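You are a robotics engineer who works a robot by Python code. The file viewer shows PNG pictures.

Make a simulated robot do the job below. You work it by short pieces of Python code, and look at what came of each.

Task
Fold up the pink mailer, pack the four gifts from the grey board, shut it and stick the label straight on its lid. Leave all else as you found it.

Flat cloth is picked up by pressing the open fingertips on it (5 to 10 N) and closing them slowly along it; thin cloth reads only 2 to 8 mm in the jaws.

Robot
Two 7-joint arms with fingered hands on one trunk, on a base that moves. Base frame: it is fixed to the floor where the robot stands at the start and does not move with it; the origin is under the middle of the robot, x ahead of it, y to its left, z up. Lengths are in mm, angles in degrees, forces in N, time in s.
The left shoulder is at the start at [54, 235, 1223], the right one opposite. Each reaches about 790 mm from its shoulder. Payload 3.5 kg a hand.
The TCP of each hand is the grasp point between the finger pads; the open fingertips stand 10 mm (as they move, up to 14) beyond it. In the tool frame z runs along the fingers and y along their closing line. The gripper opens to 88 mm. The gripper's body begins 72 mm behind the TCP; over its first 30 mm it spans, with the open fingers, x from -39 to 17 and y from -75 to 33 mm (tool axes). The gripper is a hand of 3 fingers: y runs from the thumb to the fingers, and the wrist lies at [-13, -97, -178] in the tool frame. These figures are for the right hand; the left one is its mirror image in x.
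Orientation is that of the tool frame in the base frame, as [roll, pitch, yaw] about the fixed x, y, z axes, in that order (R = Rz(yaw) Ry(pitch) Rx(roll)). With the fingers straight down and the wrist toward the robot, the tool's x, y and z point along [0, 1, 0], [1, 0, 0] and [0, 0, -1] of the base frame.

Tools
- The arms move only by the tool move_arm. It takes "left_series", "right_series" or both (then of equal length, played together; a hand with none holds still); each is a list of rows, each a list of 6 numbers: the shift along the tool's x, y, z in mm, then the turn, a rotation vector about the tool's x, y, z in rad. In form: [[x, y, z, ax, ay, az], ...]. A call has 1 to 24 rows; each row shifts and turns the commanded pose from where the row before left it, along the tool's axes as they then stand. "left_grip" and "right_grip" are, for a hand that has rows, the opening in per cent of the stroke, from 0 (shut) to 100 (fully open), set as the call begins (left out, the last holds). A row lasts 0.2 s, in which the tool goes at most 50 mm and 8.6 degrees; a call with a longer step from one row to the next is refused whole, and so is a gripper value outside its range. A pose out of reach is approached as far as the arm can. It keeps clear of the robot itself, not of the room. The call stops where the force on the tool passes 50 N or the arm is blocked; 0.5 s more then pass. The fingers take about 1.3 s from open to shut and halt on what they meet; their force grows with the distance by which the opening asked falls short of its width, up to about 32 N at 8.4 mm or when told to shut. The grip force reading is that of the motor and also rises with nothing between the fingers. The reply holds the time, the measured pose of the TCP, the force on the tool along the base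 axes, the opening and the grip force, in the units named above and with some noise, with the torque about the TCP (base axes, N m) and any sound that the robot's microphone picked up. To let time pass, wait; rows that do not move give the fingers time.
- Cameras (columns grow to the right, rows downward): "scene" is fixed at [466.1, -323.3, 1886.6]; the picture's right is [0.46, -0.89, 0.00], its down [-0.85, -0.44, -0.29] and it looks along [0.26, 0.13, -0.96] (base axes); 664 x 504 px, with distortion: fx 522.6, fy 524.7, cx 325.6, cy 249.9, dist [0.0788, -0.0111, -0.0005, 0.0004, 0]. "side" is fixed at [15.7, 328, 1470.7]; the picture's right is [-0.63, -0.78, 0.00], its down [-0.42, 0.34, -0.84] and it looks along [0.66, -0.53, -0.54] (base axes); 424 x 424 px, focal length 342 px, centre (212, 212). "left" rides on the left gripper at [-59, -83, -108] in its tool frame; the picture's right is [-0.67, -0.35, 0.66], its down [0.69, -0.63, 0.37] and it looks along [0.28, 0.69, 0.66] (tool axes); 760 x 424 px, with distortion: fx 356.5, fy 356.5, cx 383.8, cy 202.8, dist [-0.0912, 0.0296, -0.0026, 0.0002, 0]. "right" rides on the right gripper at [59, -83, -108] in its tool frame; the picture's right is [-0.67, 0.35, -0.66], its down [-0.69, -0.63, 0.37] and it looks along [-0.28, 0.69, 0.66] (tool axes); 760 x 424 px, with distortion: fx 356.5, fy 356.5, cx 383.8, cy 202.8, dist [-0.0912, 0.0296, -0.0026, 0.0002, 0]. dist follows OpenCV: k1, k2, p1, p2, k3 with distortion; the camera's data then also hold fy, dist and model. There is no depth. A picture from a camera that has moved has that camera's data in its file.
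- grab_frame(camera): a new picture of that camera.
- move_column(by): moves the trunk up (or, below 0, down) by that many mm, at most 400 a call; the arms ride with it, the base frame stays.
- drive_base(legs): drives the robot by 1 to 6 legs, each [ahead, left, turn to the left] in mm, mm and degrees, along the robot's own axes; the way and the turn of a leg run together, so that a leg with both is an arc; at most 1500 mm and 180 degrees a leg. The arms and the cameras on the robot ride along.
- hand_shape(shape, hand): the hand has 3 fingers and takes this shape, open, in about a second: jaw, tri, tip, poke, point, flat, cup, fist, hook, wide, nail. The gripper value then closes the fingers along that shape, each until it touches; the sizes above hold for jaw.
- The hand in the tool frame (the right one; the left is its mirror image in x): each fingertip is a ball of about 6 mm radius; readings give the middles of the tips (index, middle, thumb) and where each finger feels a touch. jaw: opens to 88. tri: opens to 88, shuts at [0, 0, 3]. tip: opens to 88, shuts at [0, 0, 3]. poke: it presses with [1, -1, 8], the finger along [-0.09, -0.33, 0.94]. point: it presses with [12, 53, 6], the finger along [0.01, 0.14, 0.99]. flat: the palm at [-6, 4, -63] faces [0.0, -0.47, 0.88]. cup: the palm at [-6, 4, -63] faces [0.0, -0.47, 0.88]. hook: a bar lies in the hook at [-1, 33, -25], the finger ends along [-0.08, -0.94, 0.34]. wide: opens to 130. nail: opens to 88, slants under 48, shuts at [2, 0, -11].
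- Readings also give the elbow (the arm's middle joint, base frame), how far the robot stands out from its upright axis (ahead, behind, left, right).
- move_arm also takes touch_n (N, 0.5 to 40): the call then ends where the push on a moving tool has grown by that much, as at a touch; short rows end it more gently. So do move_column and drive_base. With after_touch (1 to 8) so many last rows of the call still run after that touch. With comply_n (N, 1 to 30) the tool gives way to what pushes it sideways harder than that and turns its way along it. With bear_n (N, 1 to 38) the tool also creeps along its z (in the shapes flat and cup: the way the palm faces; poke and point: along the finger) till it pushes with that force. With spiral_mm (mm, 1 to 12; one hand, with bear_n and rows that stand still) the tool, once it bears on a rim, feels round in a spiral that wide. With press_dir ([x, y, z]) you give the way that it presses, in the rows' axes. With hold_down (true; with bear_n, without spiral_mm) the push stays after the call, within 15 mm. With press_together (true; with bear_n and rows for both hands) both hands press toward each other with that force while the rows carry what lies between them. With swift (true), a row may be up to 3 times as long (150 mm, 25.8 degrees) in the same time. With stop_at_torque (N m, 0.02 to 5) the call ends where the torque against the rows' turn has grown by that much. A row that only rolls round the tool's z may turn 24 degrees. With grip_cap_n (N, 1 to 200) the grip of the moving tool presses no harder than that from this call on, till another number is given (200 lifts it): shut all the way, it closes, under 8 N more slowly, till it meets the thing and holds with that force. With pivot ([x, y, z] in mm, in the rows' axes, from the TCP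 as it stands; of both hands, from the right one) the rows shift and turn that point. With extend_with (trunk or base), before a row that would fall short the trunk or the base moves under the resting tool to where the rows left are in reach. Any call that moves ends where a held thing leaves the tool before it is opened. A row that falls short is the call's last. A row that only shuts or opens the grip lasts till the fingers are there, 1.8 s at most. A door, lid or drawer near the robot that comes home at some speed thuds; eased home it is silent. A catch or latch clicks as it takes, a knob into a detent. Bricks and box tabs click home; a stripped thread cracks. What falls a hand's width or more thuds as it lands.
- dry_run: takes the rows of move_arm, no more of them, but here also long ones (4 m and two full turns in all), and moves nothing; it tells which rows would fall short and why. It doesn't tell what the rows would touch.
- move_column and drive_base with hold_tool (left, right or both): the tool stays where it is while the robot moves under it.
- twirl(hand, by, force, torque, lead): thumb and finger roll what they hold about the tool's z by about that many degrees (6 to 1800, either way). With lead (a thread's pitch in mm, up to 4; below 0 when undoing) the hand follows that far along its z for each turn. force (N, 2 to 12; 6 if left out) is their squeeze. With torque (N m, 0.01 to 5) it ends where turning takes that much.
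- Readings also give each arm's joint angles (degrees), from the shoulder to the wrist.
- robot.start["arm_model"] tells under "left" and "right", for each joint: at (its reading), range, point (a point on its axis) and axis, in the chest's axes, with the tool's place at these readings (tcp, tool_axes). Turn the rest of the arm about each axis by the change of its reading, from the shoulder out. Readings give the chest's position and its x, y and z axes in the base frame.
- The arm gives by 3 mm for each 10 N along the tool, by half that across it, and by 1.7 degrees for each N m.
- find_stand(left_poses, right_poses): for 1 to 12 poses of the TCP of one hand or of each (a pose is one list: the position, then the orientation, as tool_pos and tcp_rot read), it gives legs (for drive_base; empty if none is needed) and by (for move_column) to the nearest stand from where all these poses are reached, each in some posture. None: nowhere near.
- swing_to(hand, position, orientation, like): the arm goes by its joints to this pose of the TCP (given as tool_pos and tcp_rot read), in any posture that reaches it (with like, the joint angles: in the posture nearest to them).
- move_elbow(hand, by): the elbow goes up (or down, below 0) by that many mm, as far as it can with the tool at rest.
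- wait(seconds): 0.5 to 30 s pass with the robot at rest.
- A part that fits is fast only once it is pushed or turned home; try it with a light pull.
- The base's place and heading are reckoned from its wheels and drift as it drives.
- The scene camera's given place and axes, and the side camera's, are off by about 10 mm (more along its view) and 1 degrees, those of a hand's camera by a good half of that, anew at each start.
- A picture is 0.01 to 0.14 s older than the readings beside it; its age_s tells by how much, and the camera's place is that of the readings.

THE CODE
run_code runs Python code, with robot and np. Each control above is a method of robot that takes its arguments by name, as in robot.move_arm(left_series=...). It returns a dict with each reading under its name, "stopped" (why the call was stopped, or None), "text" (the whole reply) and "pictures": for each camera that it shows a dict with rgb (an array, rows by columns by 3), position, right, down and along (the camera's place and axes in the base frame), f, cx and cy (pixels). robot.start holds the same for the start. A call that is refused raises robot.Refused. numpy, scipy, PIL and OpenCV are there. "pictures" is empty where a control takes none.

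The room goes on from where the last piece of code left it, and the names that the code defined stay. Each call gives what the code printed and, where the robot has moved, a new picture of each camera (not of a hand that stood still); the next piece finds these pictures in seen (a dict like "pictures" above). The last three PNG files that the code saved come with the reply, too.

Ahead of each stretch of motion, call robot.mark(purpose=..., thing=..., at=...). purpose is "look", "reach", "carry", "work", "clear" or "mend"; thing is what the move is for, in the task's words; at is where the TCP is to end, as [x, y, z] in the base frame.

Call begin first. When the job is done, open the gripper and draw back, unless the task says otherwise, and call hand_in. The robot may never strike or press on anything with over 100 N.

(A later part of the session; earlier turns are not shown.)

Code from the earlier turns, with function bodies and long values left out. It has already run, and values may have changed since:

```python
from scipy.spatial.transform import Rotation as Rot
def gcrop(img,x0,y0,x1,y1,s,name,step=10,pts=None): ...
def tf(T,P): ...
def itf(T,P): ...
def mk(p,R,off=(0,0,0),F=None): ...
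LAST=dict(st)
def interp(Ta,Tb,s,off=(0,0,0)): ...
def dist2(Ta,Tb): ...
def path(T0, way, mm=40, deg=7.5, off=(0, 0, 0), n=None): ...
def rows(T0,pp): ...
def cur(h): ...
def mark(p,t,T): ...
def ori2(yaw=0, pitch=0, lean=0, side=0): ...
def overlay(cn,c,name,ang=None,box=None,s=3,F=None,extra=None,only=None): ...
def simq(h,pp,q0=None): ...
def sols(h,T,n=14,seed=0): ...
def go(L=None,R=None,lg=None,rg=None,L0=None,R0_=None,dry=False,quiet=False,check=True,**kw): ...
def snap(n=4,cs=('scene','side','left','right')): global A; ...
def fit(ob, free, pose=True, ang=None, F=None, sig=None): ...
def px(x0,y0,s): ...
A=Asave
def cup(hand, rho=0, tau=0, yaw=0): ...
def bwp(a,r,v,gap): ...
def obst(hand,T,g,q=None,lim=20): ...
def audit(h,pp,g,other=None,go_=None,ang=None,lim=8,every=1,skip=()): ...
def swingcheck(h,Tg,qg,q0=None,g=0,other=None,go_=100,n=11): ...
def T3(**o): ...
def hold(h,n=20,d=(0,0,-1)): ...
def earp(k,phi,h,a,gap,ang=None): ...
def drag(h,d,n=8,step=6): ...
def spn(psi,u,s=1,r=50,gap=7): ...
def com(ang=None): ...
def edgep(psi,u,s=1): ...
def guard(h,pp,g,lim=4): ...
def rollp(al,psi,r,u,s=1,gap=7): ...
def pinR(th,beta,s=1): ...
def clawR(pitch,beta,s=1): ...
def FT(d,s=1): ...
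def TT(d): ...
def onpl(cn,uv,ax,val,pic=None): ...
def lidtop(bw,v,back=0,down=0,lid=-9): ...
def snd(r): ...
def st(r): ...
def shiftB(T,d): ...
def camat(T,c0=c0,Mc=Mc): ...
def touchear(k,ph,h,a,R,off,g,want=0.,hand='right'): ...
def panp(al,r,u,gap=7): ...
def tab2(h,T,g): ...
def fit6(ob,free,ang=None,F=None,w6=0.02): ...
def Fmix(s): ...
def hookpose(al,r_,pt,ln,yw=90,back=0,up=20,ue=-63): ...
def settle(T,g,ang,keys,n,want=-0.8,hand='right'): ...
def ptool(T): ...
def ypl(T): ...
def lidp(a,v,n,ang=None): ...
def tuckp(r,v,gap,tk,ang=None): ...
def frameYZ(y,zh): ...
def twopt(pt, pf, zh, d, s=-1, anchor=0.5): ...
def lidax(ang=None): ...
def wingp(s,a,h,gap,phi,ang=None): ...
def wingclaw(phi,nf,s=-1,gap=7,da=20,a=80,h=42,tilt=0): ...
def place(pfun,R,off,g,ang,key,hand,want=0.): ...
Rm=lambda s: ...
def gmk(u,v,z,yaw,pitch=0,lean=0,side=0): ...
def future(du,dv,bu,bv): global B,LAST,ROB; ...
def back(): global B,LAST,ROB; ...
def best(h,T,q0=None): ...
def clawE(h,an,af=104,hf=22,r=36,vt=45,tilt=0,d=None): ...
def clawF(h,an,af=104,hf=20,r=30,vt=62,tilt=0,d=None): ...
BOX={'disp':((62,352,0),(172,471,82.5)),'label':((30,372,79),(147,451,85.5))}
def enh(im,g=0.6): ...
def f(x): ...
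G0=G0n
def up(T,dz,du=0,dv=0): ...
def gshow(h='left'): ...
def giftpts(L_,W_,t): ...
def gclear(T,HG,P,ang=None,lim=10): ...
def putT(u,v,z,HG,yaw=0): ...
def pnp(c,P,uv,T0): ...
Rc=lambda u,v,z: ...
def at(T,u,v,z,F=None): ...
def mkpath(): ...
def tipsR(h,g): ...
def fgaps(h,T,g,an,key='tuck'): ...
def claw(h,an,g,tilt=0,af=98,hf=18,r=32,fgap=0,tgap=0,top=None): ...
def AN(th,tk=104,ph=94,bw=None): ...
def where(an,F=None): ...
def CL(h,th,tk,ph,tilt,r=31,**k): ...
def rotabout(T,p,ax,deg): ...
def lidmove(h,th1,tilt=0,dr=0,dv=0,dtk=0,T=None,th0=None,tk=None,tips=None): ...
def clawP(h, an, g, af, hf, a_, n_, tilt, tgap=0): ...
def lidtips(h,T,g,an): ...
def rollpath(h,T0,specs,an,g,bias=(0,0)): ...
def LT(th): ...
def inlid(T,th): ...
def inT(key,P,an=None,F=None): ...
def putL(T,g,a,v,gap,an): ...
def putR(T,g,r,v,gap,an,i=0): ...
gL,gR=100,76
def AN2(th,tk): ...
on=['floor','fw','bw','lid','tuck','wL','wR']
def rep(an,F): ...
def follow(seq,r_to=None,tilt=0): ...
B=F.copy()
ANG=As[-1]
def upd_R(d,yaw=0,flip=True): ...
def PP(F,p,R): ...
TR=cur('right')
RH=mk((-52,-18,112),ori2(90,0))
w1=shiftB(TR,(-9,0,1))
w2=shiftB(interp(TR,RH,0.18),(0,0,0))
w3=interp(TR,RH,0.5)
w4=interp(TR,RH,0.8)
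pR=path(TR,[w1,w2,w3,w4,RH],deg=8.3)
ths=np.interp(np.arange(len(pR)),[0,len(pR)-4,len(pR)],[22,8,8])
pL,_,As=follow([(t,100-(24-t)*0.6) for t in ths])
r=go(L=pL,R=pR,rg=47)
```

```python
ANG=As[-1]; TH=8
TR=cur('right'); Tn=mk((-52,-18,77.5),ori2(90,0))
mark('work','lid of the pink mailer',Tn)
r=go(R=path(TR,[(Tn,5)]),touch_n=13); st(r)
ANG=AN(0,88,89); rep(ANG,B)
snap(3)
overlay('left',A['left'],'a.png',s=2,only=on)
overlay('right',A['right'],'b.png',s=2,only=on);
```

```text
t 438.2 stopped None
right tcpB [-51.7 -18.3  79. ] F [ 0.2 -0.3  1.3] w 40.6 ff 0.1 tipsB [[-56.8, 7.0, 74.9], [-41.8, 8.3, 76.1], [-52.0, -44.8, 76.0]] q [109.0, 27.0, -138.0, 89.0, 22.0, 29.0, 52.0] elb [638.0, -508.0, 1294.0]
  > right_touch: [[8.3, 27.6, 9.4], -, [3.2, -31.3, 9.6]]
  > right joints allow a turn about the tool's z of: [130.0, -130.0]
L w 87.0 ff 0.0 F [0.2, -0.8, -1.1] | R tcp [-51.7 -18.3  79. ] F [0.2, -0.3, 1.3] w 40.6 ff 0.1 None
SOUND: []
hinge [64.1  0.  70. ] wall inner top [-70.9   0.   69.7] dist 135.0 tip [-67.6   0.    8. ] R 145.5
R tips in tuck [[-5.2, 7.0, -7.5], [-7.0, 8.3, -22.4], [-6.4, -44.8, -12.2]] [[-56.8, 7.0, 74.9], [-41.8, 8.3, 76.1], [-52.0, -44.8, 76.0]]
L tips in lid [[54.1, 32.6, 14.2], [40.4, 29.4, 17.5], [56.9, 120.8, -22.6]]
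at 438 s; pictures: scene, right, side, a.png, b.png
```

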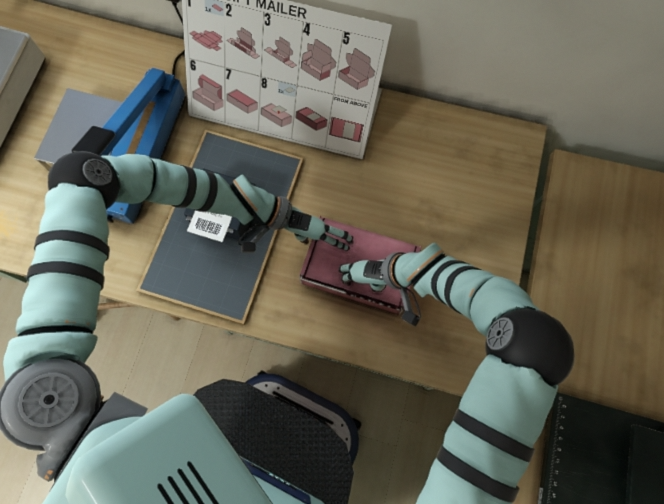

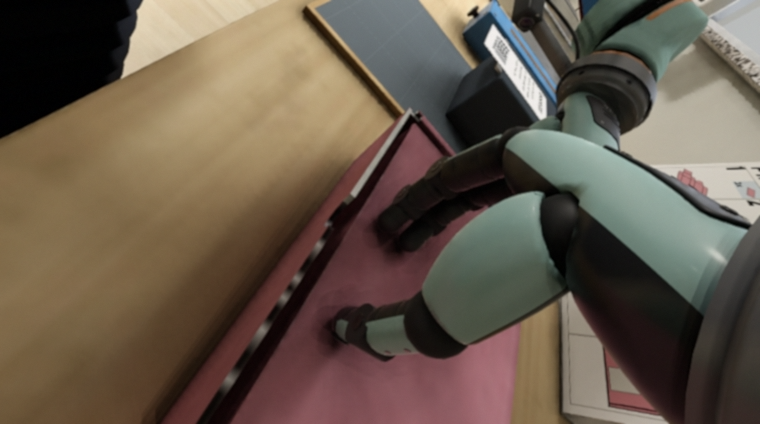

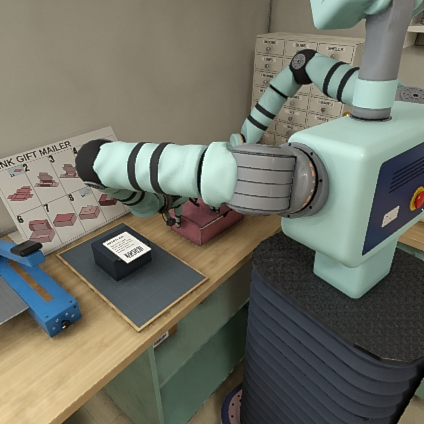

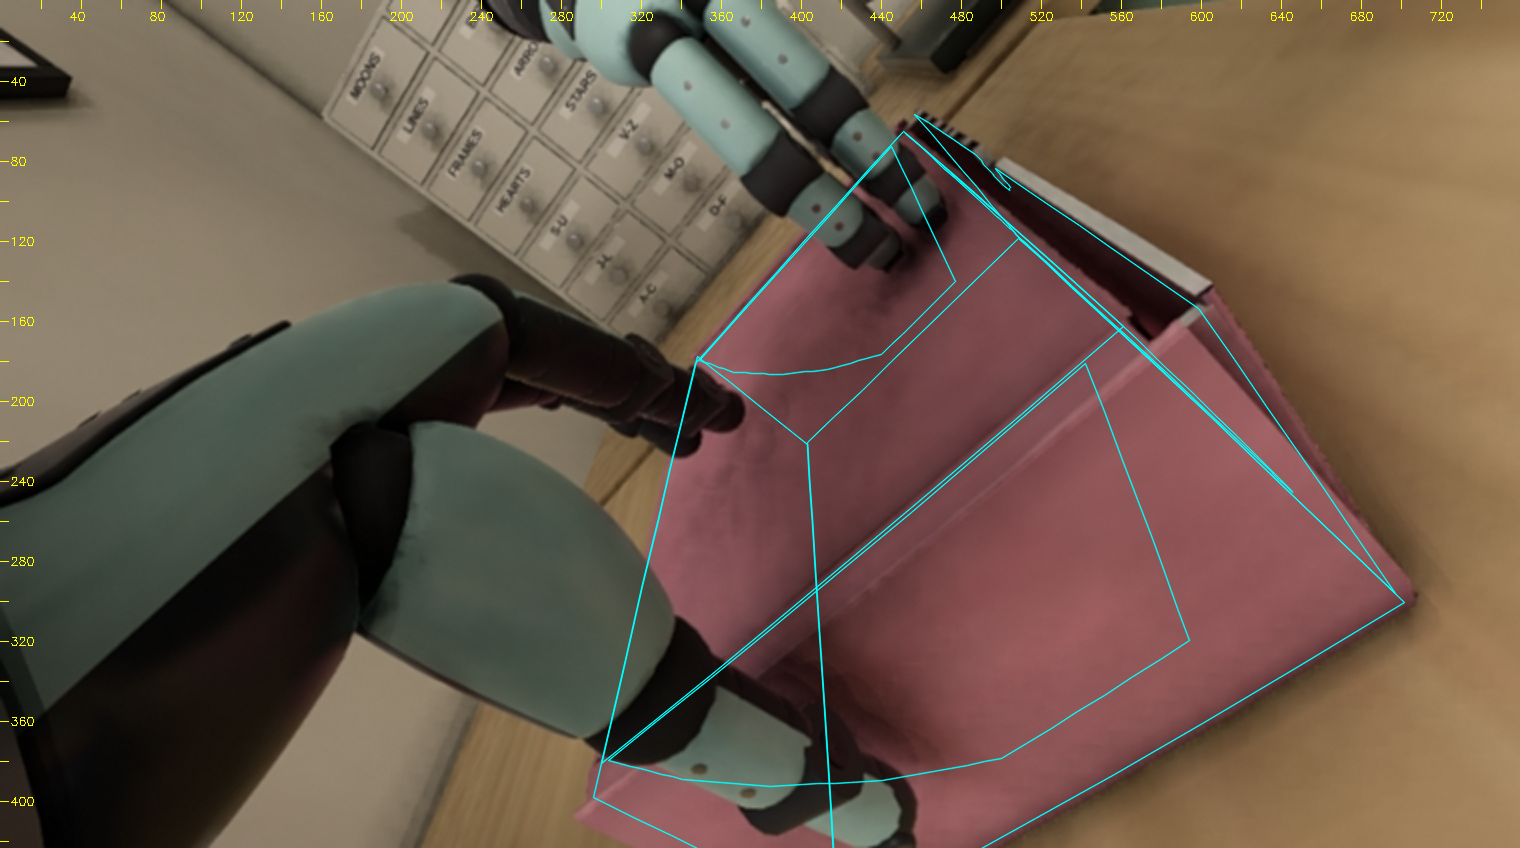

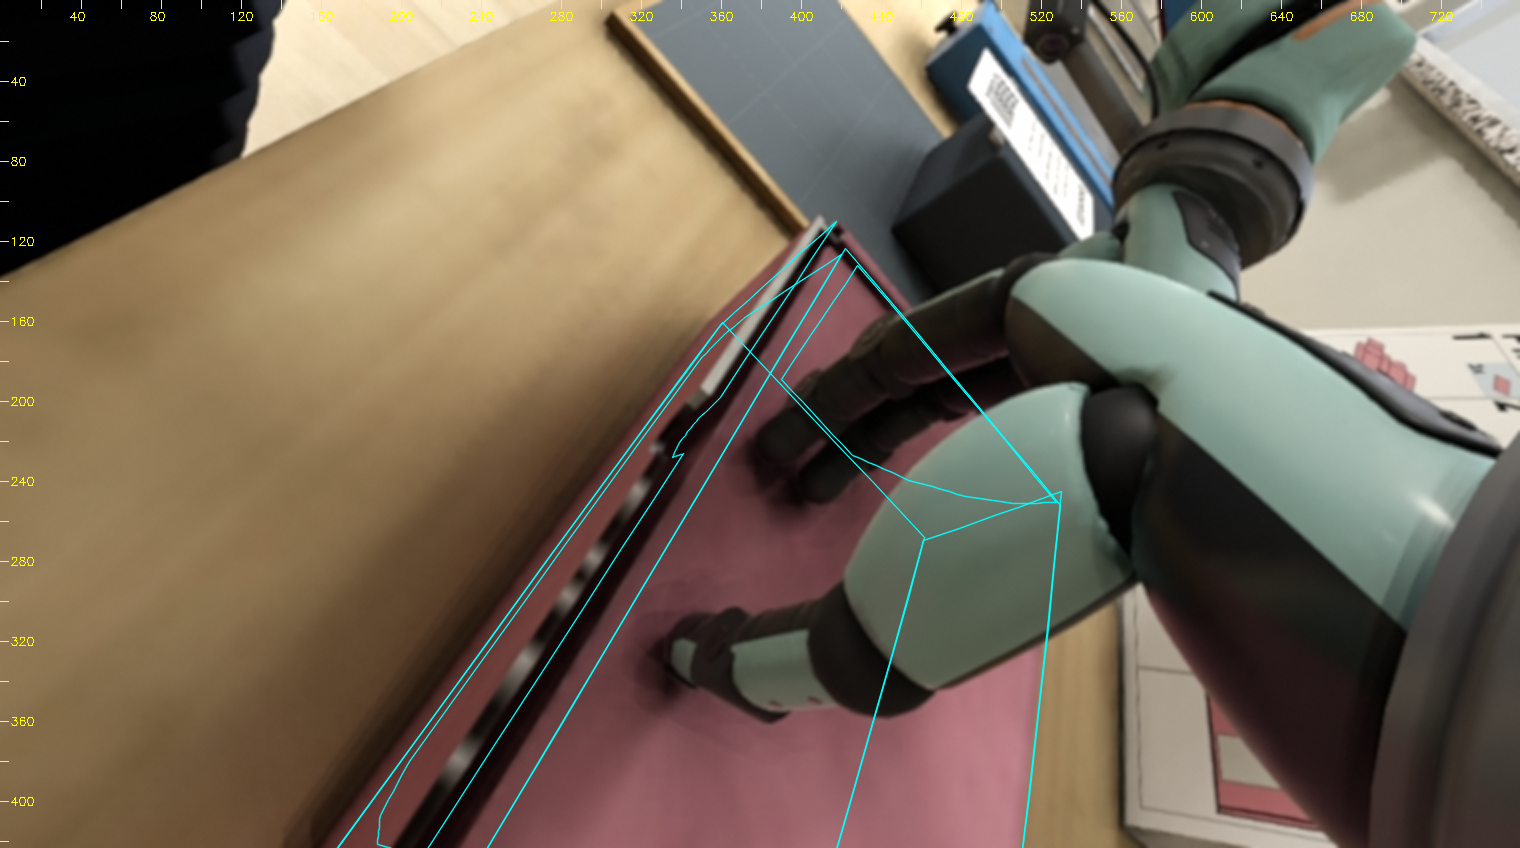

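```python
TL,TR=cur('left'),cur('right')
PG=PP(G0,(0,411,86),upd_R(2))
def via(s,p,F=G0,Ta=None,Tb=None):
    T=interp(TL if Ta is None else Ta,PG if Tb is None else Tb,s); T[:3,3]=tf(F,p); return T
print(np.round(itf(G0,TL[:3,3])),dist2(TL,PG))
W=[via(0.0,(14,84,100),B),via(0.06,(12,95,128),B),via(0.22,(55,225,160)),via(0.5,(15,300,165)),via(0.78,(-10,375,135)),via(0.94,(-10,407,100)),PG]
pL=path(TL,W,deg=8.3,mm=45); print(len(pL))
RW=mk((45,-20,170),ori2(90,0))
pR=path(TR,[(shiftB(TR,(0,0,14)),7),(shiftB(TR,(8,-4,50)),18),(RW,22)]); pR=pR+[RW]*(len(pL)-len(pR))
audit('left',pL,[100]*2+[35]*(len(pL)-2),pR,47,ANG,15)
print(simq('right',pR)[-1])
go(L=pL,R=pR,dry=True);
```

```text
[ 93. 170.  69.] (np.float64(259.2713678683826), np.float64(134.45465373800326))
19
0 [14, 84, 100] [('oL', 'thD', 13.8), ('sL', 'thD', 13.8)] [] (40, 'idxD', 'midP') [86, 52, -116, 91, 31, 28, 34] 0.0 [-114, 412, 421]
1 [12, 95, 128] [] [] (40, 'idxD', 'midP') [95, 55, -121, 96, 28, 24, 36] 0.0 [-117, 412, 463]
2 [-1, 107, 139] [] [] (52, 'idxP', 'midP') [101, 57, -125, 103, 27, 19, 36] 0.0 [-123, 415, 489]
3 [-15, 119, 149] [] [] (58, 'idxP', 'midP') [107, 58, -129, 108, 25, 14, 36] 0.0 [-130, 415, 515]
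4 [-28, 130, 160] [] [] (64, 'midP', 'midP') [113, 59, -134, 114, 24, 9, 36] 0.0 [-138, 413, 541]
5 [-37, 145, 161] [] [] (74, 'midP', 'idxP') [117, 58, -138, 118, 23, 5, 36] 0.0 [-144, 408, 558]
6 [-45, 160, 162] [] [] (93, 'midP', 'idxP') [121, 58, -142, 122, 22, -1, 35] 0.0 [-149, 402, 573]
7 [-53, 175, 163] [] [] (119, 'midP', 'idxP') [125, 57, -145, 127, 21, -6, 34] 0.0 [-154, 395, 586]
8 [-62, 190, 164] [] [] (148, 'midP', 'idxP') [126, 58, -146, 131, 33, -14, 20] 0.0 [-159, 399, 590]
9 [-70, 204, 165] [] [] (180, 'midP', 'idxP') [126, 59, -146, 135, 37, -23, 15] 0.0 [-162, 406, 590]
10 [-75, 219, 159] [] [] (199, 'midP', 'idxP') [124, 59, -146, 138, 36, -33, 14] 0.0 [-158, 409, 583]
11 [-81, 234, 153] [] [] (218, 'midP', 'idxP') [121, 59, -146, 141, 34, -43, 13] 0.0 [-153, 412, 572]
12 [-86, 249, 147] [] [] (238, 'midD', 'idxP') [118, 59, -146, 143, 34, -52, 12] 4.1 [-147, 413, 559]
13 [-91, 264, 141] [] [] (256, 'midD', 'idxP') [114, 58, -146, 143, 34, -60, 10] 13.5 [-138, 411, 541]
14 [-97, 279, 135] [] [] (274, 'midD', 'idxP') [108, 56, -146, 143, 32, -71, 10] 20.8 [-129, 411, 517]
15 [-97, 290, 123] [] [] (288, 'midD', 'idxP') [101, 55, -146, 143, 30, -84, 12] 16.8 [-121, 413, 484]
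16 [-97, 300, 112] [] [] (302, 'midD', 'idxP') [94, 55, -146, 143, 28, -96, 12] 8.2 [-121, 424, 454]
17 [-97, 311, 100] [] [] (313, 'thD', 'idxP') [88, 56, -146, 142, 26, -104, 9] 0.0 [-125, 436, 429]
18 [-88, 315, 86] [] [] (315, 'thD', 'idxP') [84, 53, -146, 137, 26, -110, 8] 0.0 [-123, 429, 404]
([115, 20, -145, 63, 11, 58, 59], np.float64(0.0), [-171, -176, 512])
left hand would fall short: row 14, 15, 16 (row 14: joint 3, 4 at its end (1 is at the shoulder); short by 16.0 mm and 7.0 degrees; another posture of the arm reaches the last pose; with extend_with the robot looks for a place from which the rows are in reach)
left fingertips at the last pose, as now bent (base frame): [[641.0, 41.0, 841.0], [642.0, 27.0, 836.0], [642.0, 36.0, 936.0]]
right fingertips at the last pose, as now bent (base frame): [[813.0, -251.0, 966.0], [826.0, -247.0, 967.0], [826.0, -302.0, 967.0]]
at 438 s; pictures: scene, side
```

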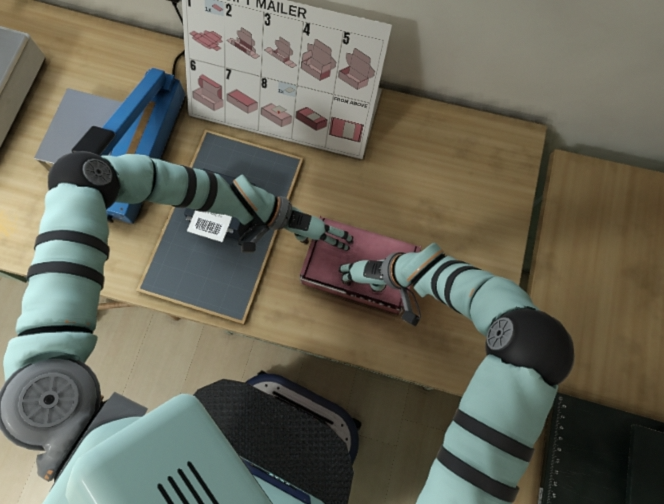

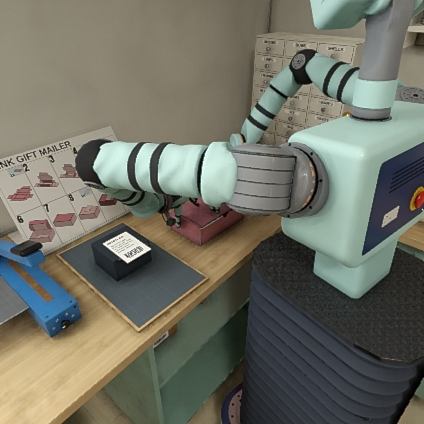

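```python
PG=PP(G0,(8,411,85),upd_R(3))
W=[via(0.0,(14,84,100),B),via(0.06,(12,97,112),B),via(0.24,(70,235,118)),via(0.5,(40,290,108)),via(0.76,(12,345,96)),via(0.94,(6,395,88)),PG]
pL=path(TL,W,deg=8.3,mm=45); print(len(pL))
pR=path(TR,[(shiftB(TR,(0,0,14)),7),(shiftB(TR,(8,-4,50)),18),(RW,22)]); pR=pR+[RW]*(len(pL)-len(pR))
audit('left',pL,[60]*2+[35]*(len(pL)-2),pR,47,ANG,20)
r=robot.dry_run(left_series=rows(TL,pL),right_series=rows(TR,pR)); print(r['text'])
```

```text
19
0 [14, 84, 100] [('lid', 'thD', 12.6), ('eBL', 'thD', 18.3), ('oL', 'thD', 6.3), ('sL', 'thD', 6.3), ('iL', 'thD', 9.5), ('wL', 'thD', 13.0)] [] (44, 'idxD', 'midP') [86, 52, -116, 91, 31, 28, 34] 0.0 [-114, 412, 421]
1 [12, 97, 112] [] [] (47, 'idxD', 'midP') [92, 54, -120, 95, 28, 25, 34] 0.0 [-115, 412, 450]
2 [3, 112, 114] [] [] (49, 'idxP', 'midP') [97, 55, -124, 99, 26, 20, 34] 0.0 [-118, 413, 470]
3 [-5, 126, 116] [] [] (57, 'idxP', 'midP') [101, 56, -128, 104, 24, 15, 33] 0.0 [-122, 413, 489]
4 [-14, 141, 118] [] [] (68, 'midP', 'midP') [105, 57, -132, 108, 22, 10, 32] 0.0 [-125, 410, 508]
5 [-20, 152, 116] [] [] (79, 'midP', 'idxP') [108, 56, -135, 112, 21, 4, 32] 0.0 [-127, 405, 519]
6 [-26, 162, 114] [] [] (95, 'midP', 'idxP') [111, 55, -138, 115, 21, -1, 31] 0.0 [-128, 399, 529]
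7 [-32, 173, 112] [] [] (118, 'midP', 'idxP') [113, 54, -140, 119, 20, -8, 30] 0.0 [-128, 392, 537]
8 [-39, 184, 110] [] [] (144, 'midP', 'idxP') [115, 53, -142, 122, 20, -15, 30] 0.0 [-128, 384, 543]
9 [-45, 195, 108] [] [] (172, 'palm2', 'idxP') [116, 51, -145, 125, 20, -22, 29] 0.0 [-127, 376, 547]
10 [-51, 206, 106] [] [] (189, 'palm2', 'idxP') [116, 49, -146, 128, 22, -30, 28] 0.0 [-125, 368, 547]
11 [-57, 217, 103] [] [] (205, 'palm2', 'idxP') [115, 49, -146, 131, 25, -39, 25] 0.0 [-122, 367, 541]
12 [-62, 228, 101] [] [] (220, 'wrist', 'idxP') [113, 48, -146, 133, 27, -48, 22] 0.0 [-118, 366, 531]
13 [-68, 239, 98] [] [] (233, 'wrist', 'idxP') [110, 47, -146, 136, 29, -58, 21] 0.0 [-114, 365, 519]
14 [-74, 249, 96] [] [] (247, 'wrist', 'idxP') [107, 47, -146, 137, 30, -69, 20] 0.0 [-109, 366, 502]
15 [-76, 266, 93] [] [] (265, 'wrist', 'idxP') [102, 48, -146, 138, 30, -79, 17] 0.0 [-107, 378, 480]
16 [-79, 283, 91] [] [('label', 'midD', 18)] (283, 'wrist', 'idxP') [96, 49, -146, 139, 30, -90, 14] 0.0 [-109, 393, 456]
17 [-81, 299, 88] [] [('label', 'midD', 20)] (300, 'thD', 'idxP') [91, 51, -146, 138, 28, -99, 10] 0.0 [-114, 411, 432]
18 [-80, 315, 85] [] [('label', 'midD', 19)] (313, 'thD', 'idxP') [85, 53, -146, 136, 25, -106, 6] 0.0 [-122, 430, 412]
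every row is in reach
left fingertips at the last pose, as now bent (base frame): [[647.0, 42.0, 840.0], [649.0, 28.0, 835.0], [650.0, 37.0, 935.0]]
right fingertips at the last pose, as now bent (base frame): [[813.0, -251.0, 966.0], [826.0, -247.0, 967.0], [826.0, -302.0, 967.0]]
at 438 s; pictures: scene, side
```

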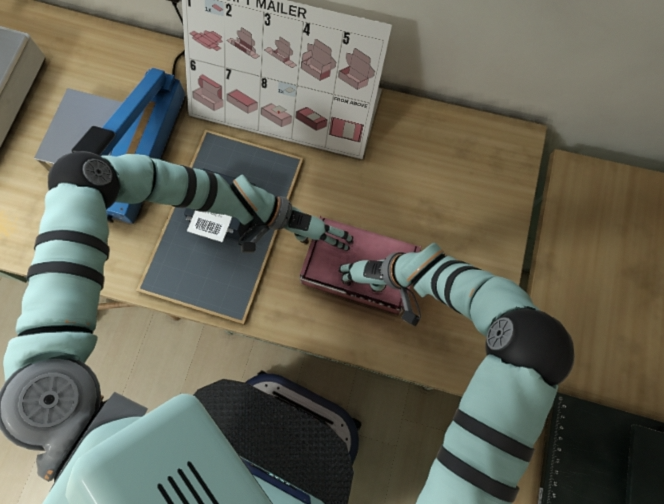

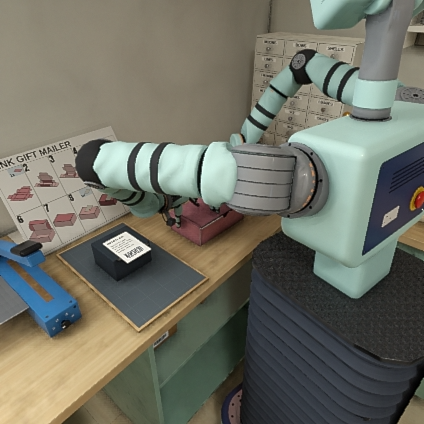

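```python
mark('clear','lid of the pink mailer',pL[1])
Ra=[shiftB(TR,(0,0,10)),shiftB(TR,(3,-1,26))]
r=go(L=pL[:2],R=Ra); st(r)
snap(3)
overlay('left',A['left'],'a.png',s=2,only=on)
overlay('right',A['right'],'b.png',s=2,only=on);
```

```text
t 439.1 stopped None
left tcpB [ 11.1  96.2 111.8] F [ 1.4 -0.6  0.1] w 87.0 ff 0.1 tipsB [[5.6, 50.4, 124.0], [19.6, 47.5, 126.7], [11.5, 142.9, 94.3]] q [92.0, 55.0, -120.0, 95.0, 28.0, 24.0, 34.0] elb [592.0, 128.0, 1251.0]
right tcpB [-47.9 -18.4 106. ] F [0.2 0.5 0.7] w 41.2 ff 0.2 tipsB [[-53.1, 7.5, 103.0], [-38.0, 8.3, 103.1], [-48.3, -44.9, 103.0]] q [113.0, 28.0, -139.0, 90.0, 21.0, 31.0, 54.0] elb [631.0, -506.0, 1317.0]
  > left joints allow a turn about the tool's z of: [250.0, -160.0]
  > right joints allow a turn about the tool's z of: [130.0, -130.0]
L w 87.0 ff 0.1 F [1.5, -0.4, 0.1] | R tcp [-47.9 -18.4 106. ] F [0.1, 0.5, 0.7] w 41.2 ff 0.2 None
SOUND: []
at 439 s; pictures: scene, right, left, side, a.png, b.png
```

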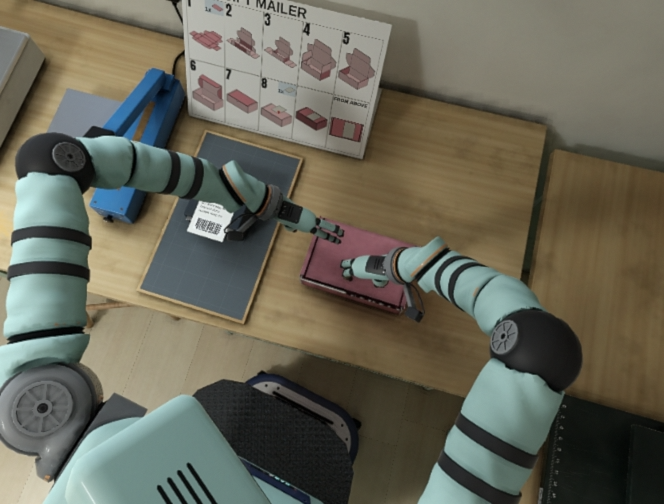

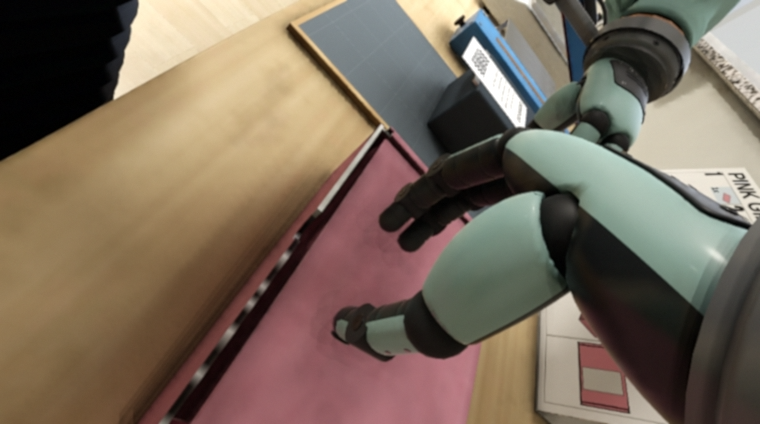

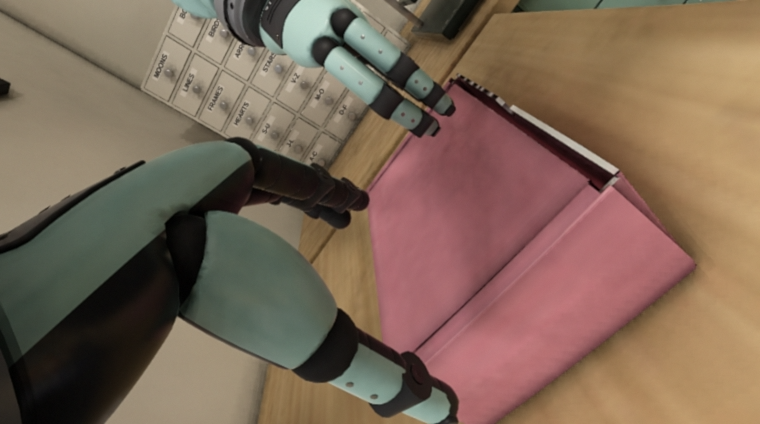

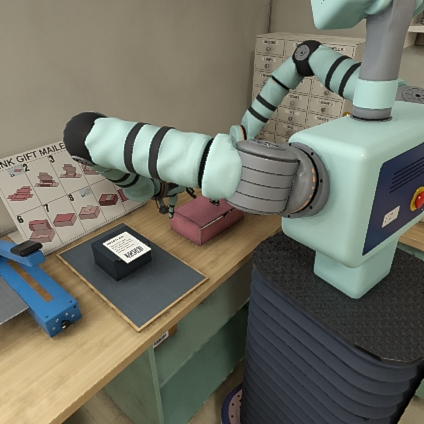

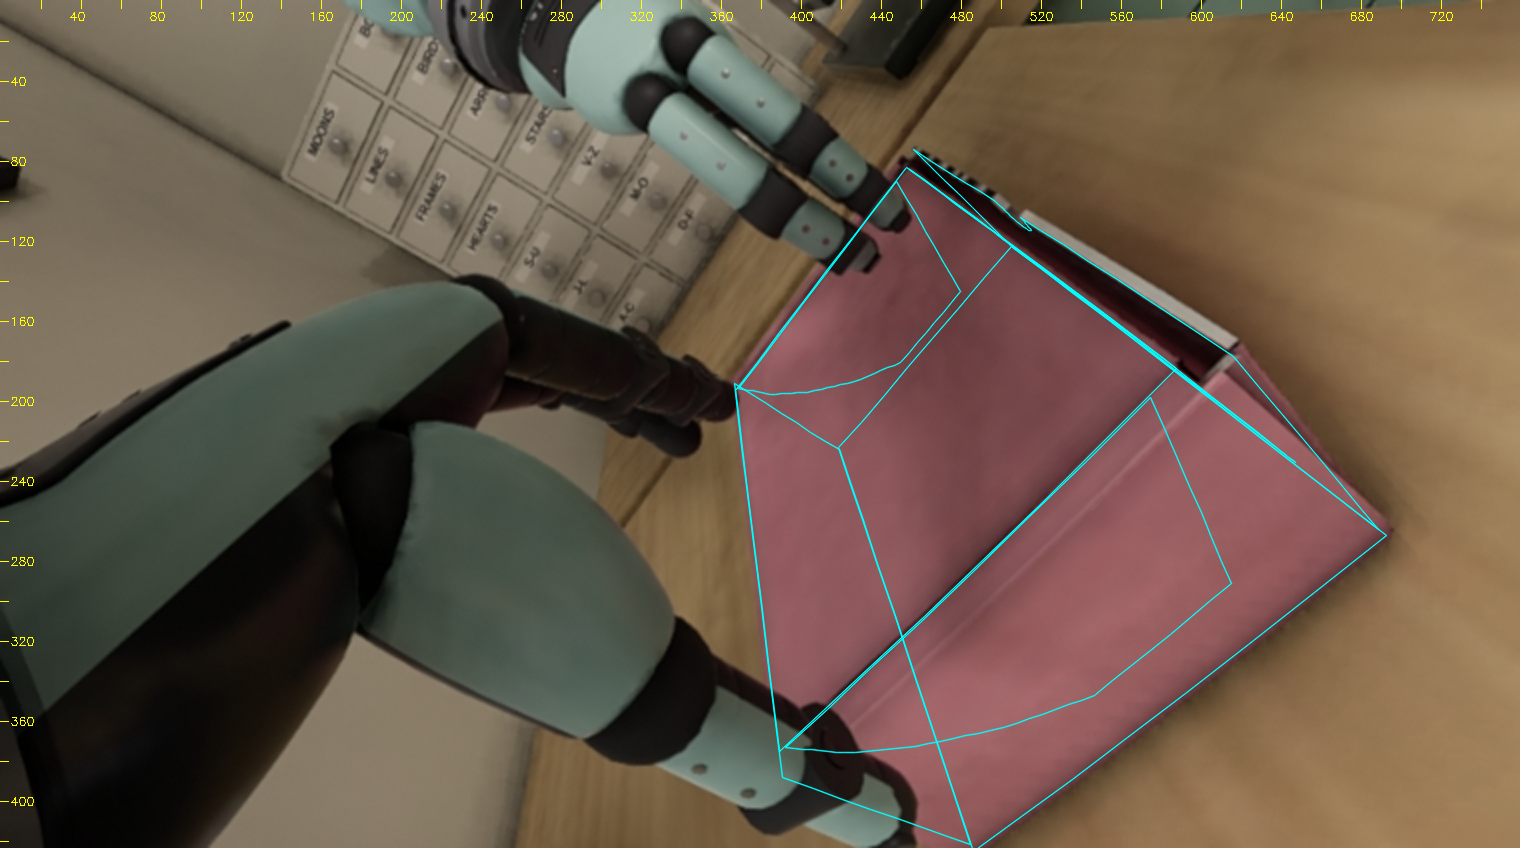

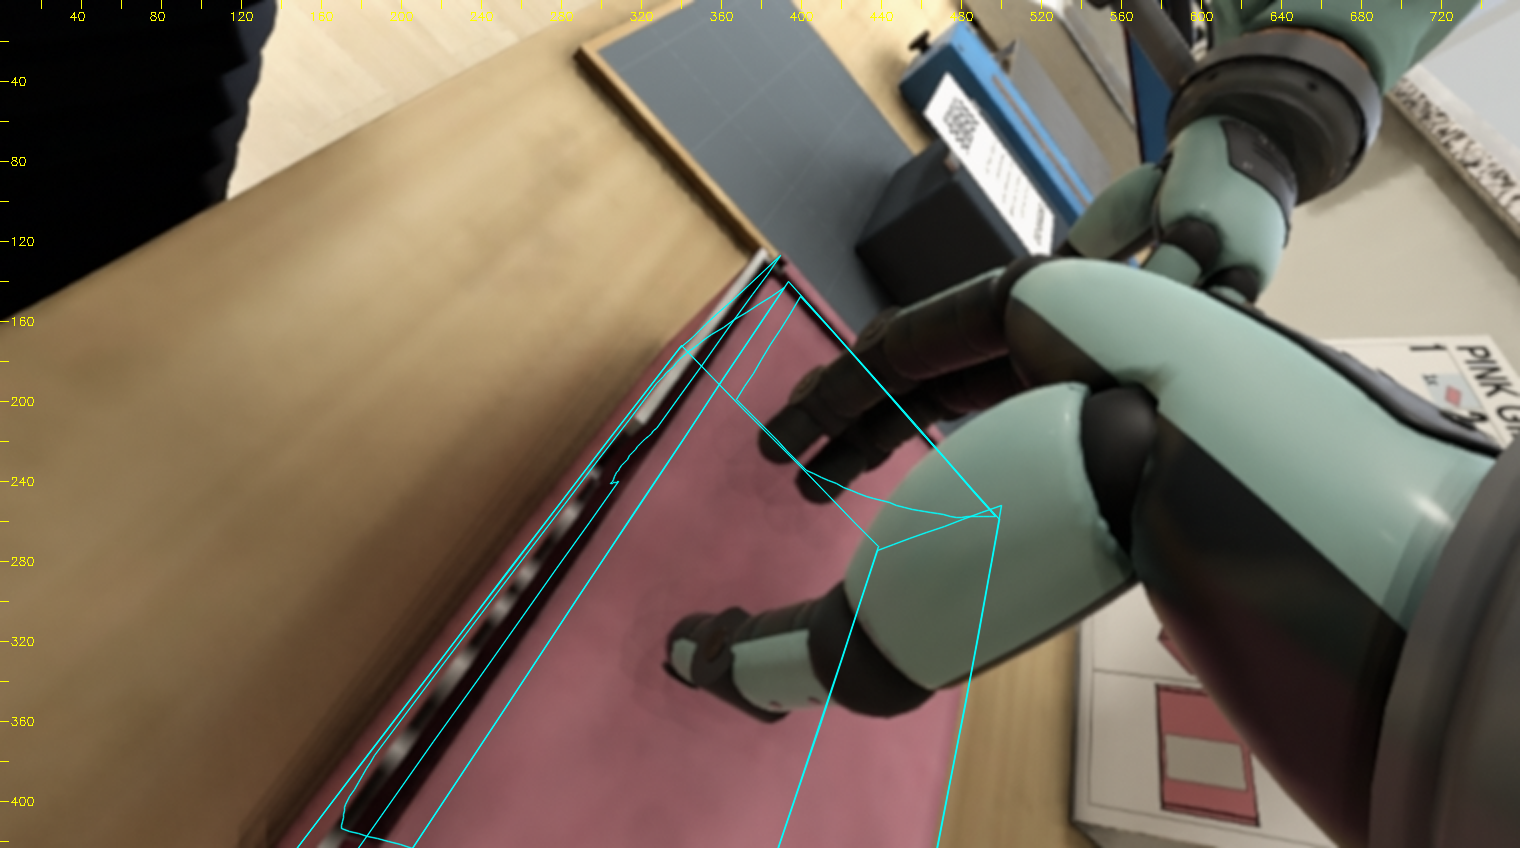

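```python
ob=[('left','lid',(264,97.5,0),(589,182)),('left','lid',(264,-97.5,0),(451,83)),('left','lid',(135.5,-97.5,0),(368,193)),('left','fw',(-135.3,105,1),(617,173)),('left','fw',(-135.3,10,1),(511,106)),('left','oL',(-67,177,0),(612,187)),('left','oL',(-67,107,0),(695,266)),('right','fw',(-135.3,105,1),(382,125)),('right','fw',(-135.3,10,1),(319,209)),('right','lid',(264,97.5,0),(389,139)),('scene','fw',(-135,105),(300,278))]
an,F=fit(ob,['lid','bw','fw']); print('theta',180-an['bw']-an['lid'])
A_shut=A
TL,TR=cur('left'),cur('right')
pL=path(TL,W[2:],deg=8.3,mm=45)
pR=path(TR,[(RW,16)]); pR=pR+[RW]*(len(pL)-len(pR))
mark('reach','label',PG)
r=go(L=pL,R=pR,lg=35); st(r)
print(np.round(itf(G0,cur('left')[:3,3]),1), np.round(G0[:3,:3].T@cur('left')[:3,:3],3).T.tolist())
snap(4)
```

```text
shift [-1.  -0.8  0. ] {'lid': np.float64(88.7), 'bw': np.float64(92.0), 'fw': np.float64(84.3)} res [[0.2, -0.2], [1.3, -0.3], [-0.5, 0.2], [1.6, -0.6], [0.7, -0.6], [-1.3, -0.1], [0.5, -0.5], [2.6, 0.1], [2.3, 1.2], [1.5, 0.4], [1.2, -0.9]]
theta -0.6966261228689632
t 443.0 stopped None
left tcpB [-78.3 315.8  85.8] F [ 0.4 -0.1 -0.8] w 30.7 ff 0.0 tipsB [[-76.1, 321.1, 64.5], [-76.9, 307.5, 64.6], [-74.1, 315.7, 107.7]] q [86.0, 54.0, -146.0, 136.0, 24.0, -106.0, 6.0] elb [581.0, 142.0, 1218.0]
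right tcpB [ 44.2 -19.6 168.9] F [ 0.  -1.1 -0.1] w 41.2 ff 0.0 tipsB [[38.8, 6.3, 165.8], [53.8, 7.1, 165.9], [44.1, -46.1, 166.0]] q [108.0, 27.0, -129.0, 64.0, -11.0, 55.0, 72.0] elb [639.0, -501.0, 1297.0]
  > left joints allow a turn about the tool's z of: [70.0, -180.0]
  > right joints allow a turn about the tool's z of: [90.0, -30.0]
L w 30.7 ff 0.0 F [0.4, 0.0, -0.8] | R tcp [ 44.2 -19.6 168.9] F [0.2, -1.1, -0.1] w 41.2 ff 0.0 None
SOUND: []
[  9.3 411.5  85.8] [[-0.0, -1.0, 0.0], [-0.051, 0.0, -0.999], [0.999, -0.0, -0.051]]
at 443 s; pictures: scene, right, left, side
```

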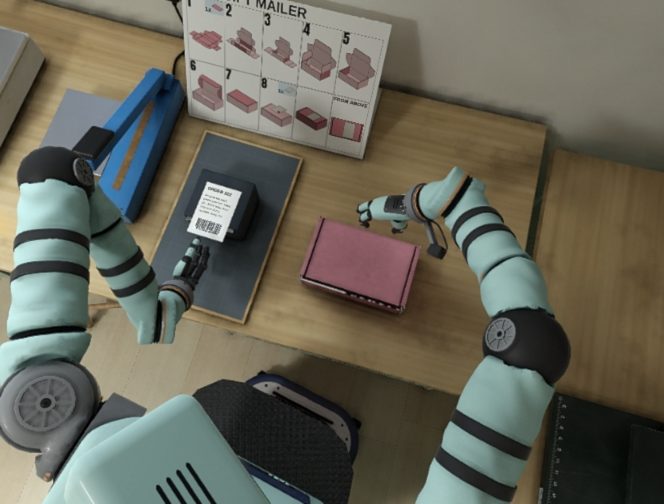

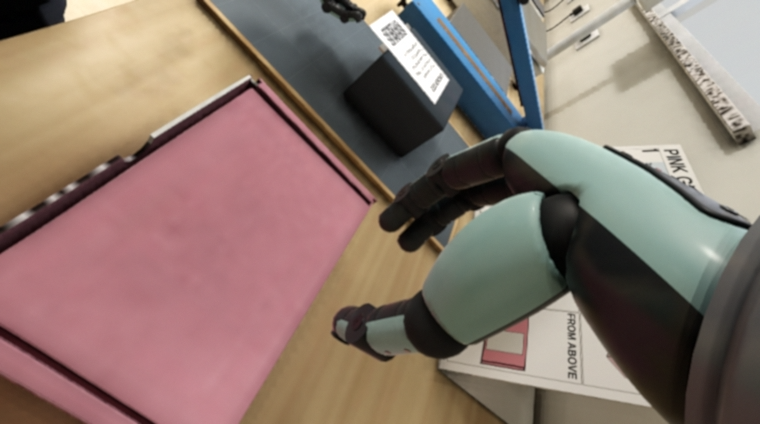

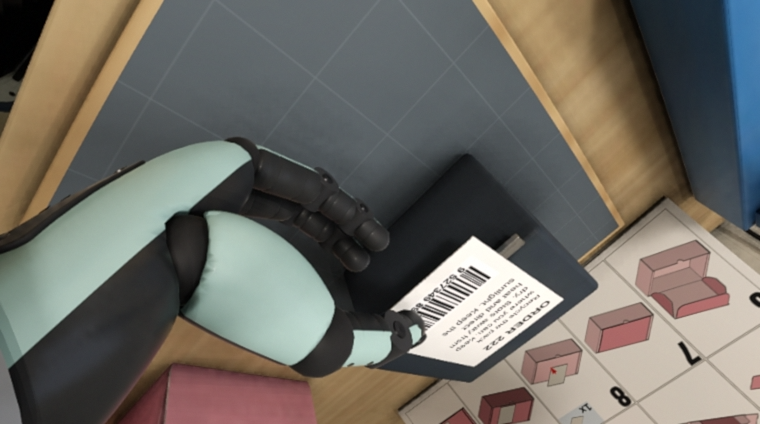

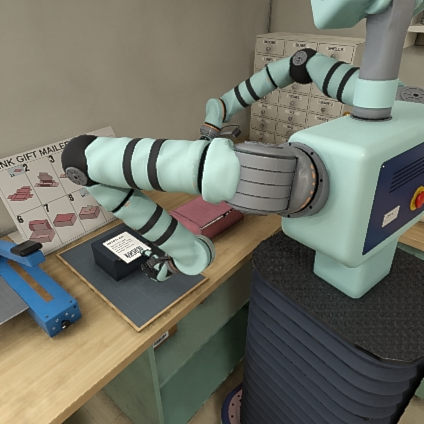

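```python
snap(10); A_lab=A
gcrop(A['left']['rgb'],370,210,600,390,6,'a.png',10)
gcrop(A['right']['rgb'],330,0,470,120,8,'b.png',10)
gcrop(A['scene']['rgb'],170,165,270,260,10,'c.png',10);
```

```text
at 443 s; pictures: a.png, b.png, c.png
```

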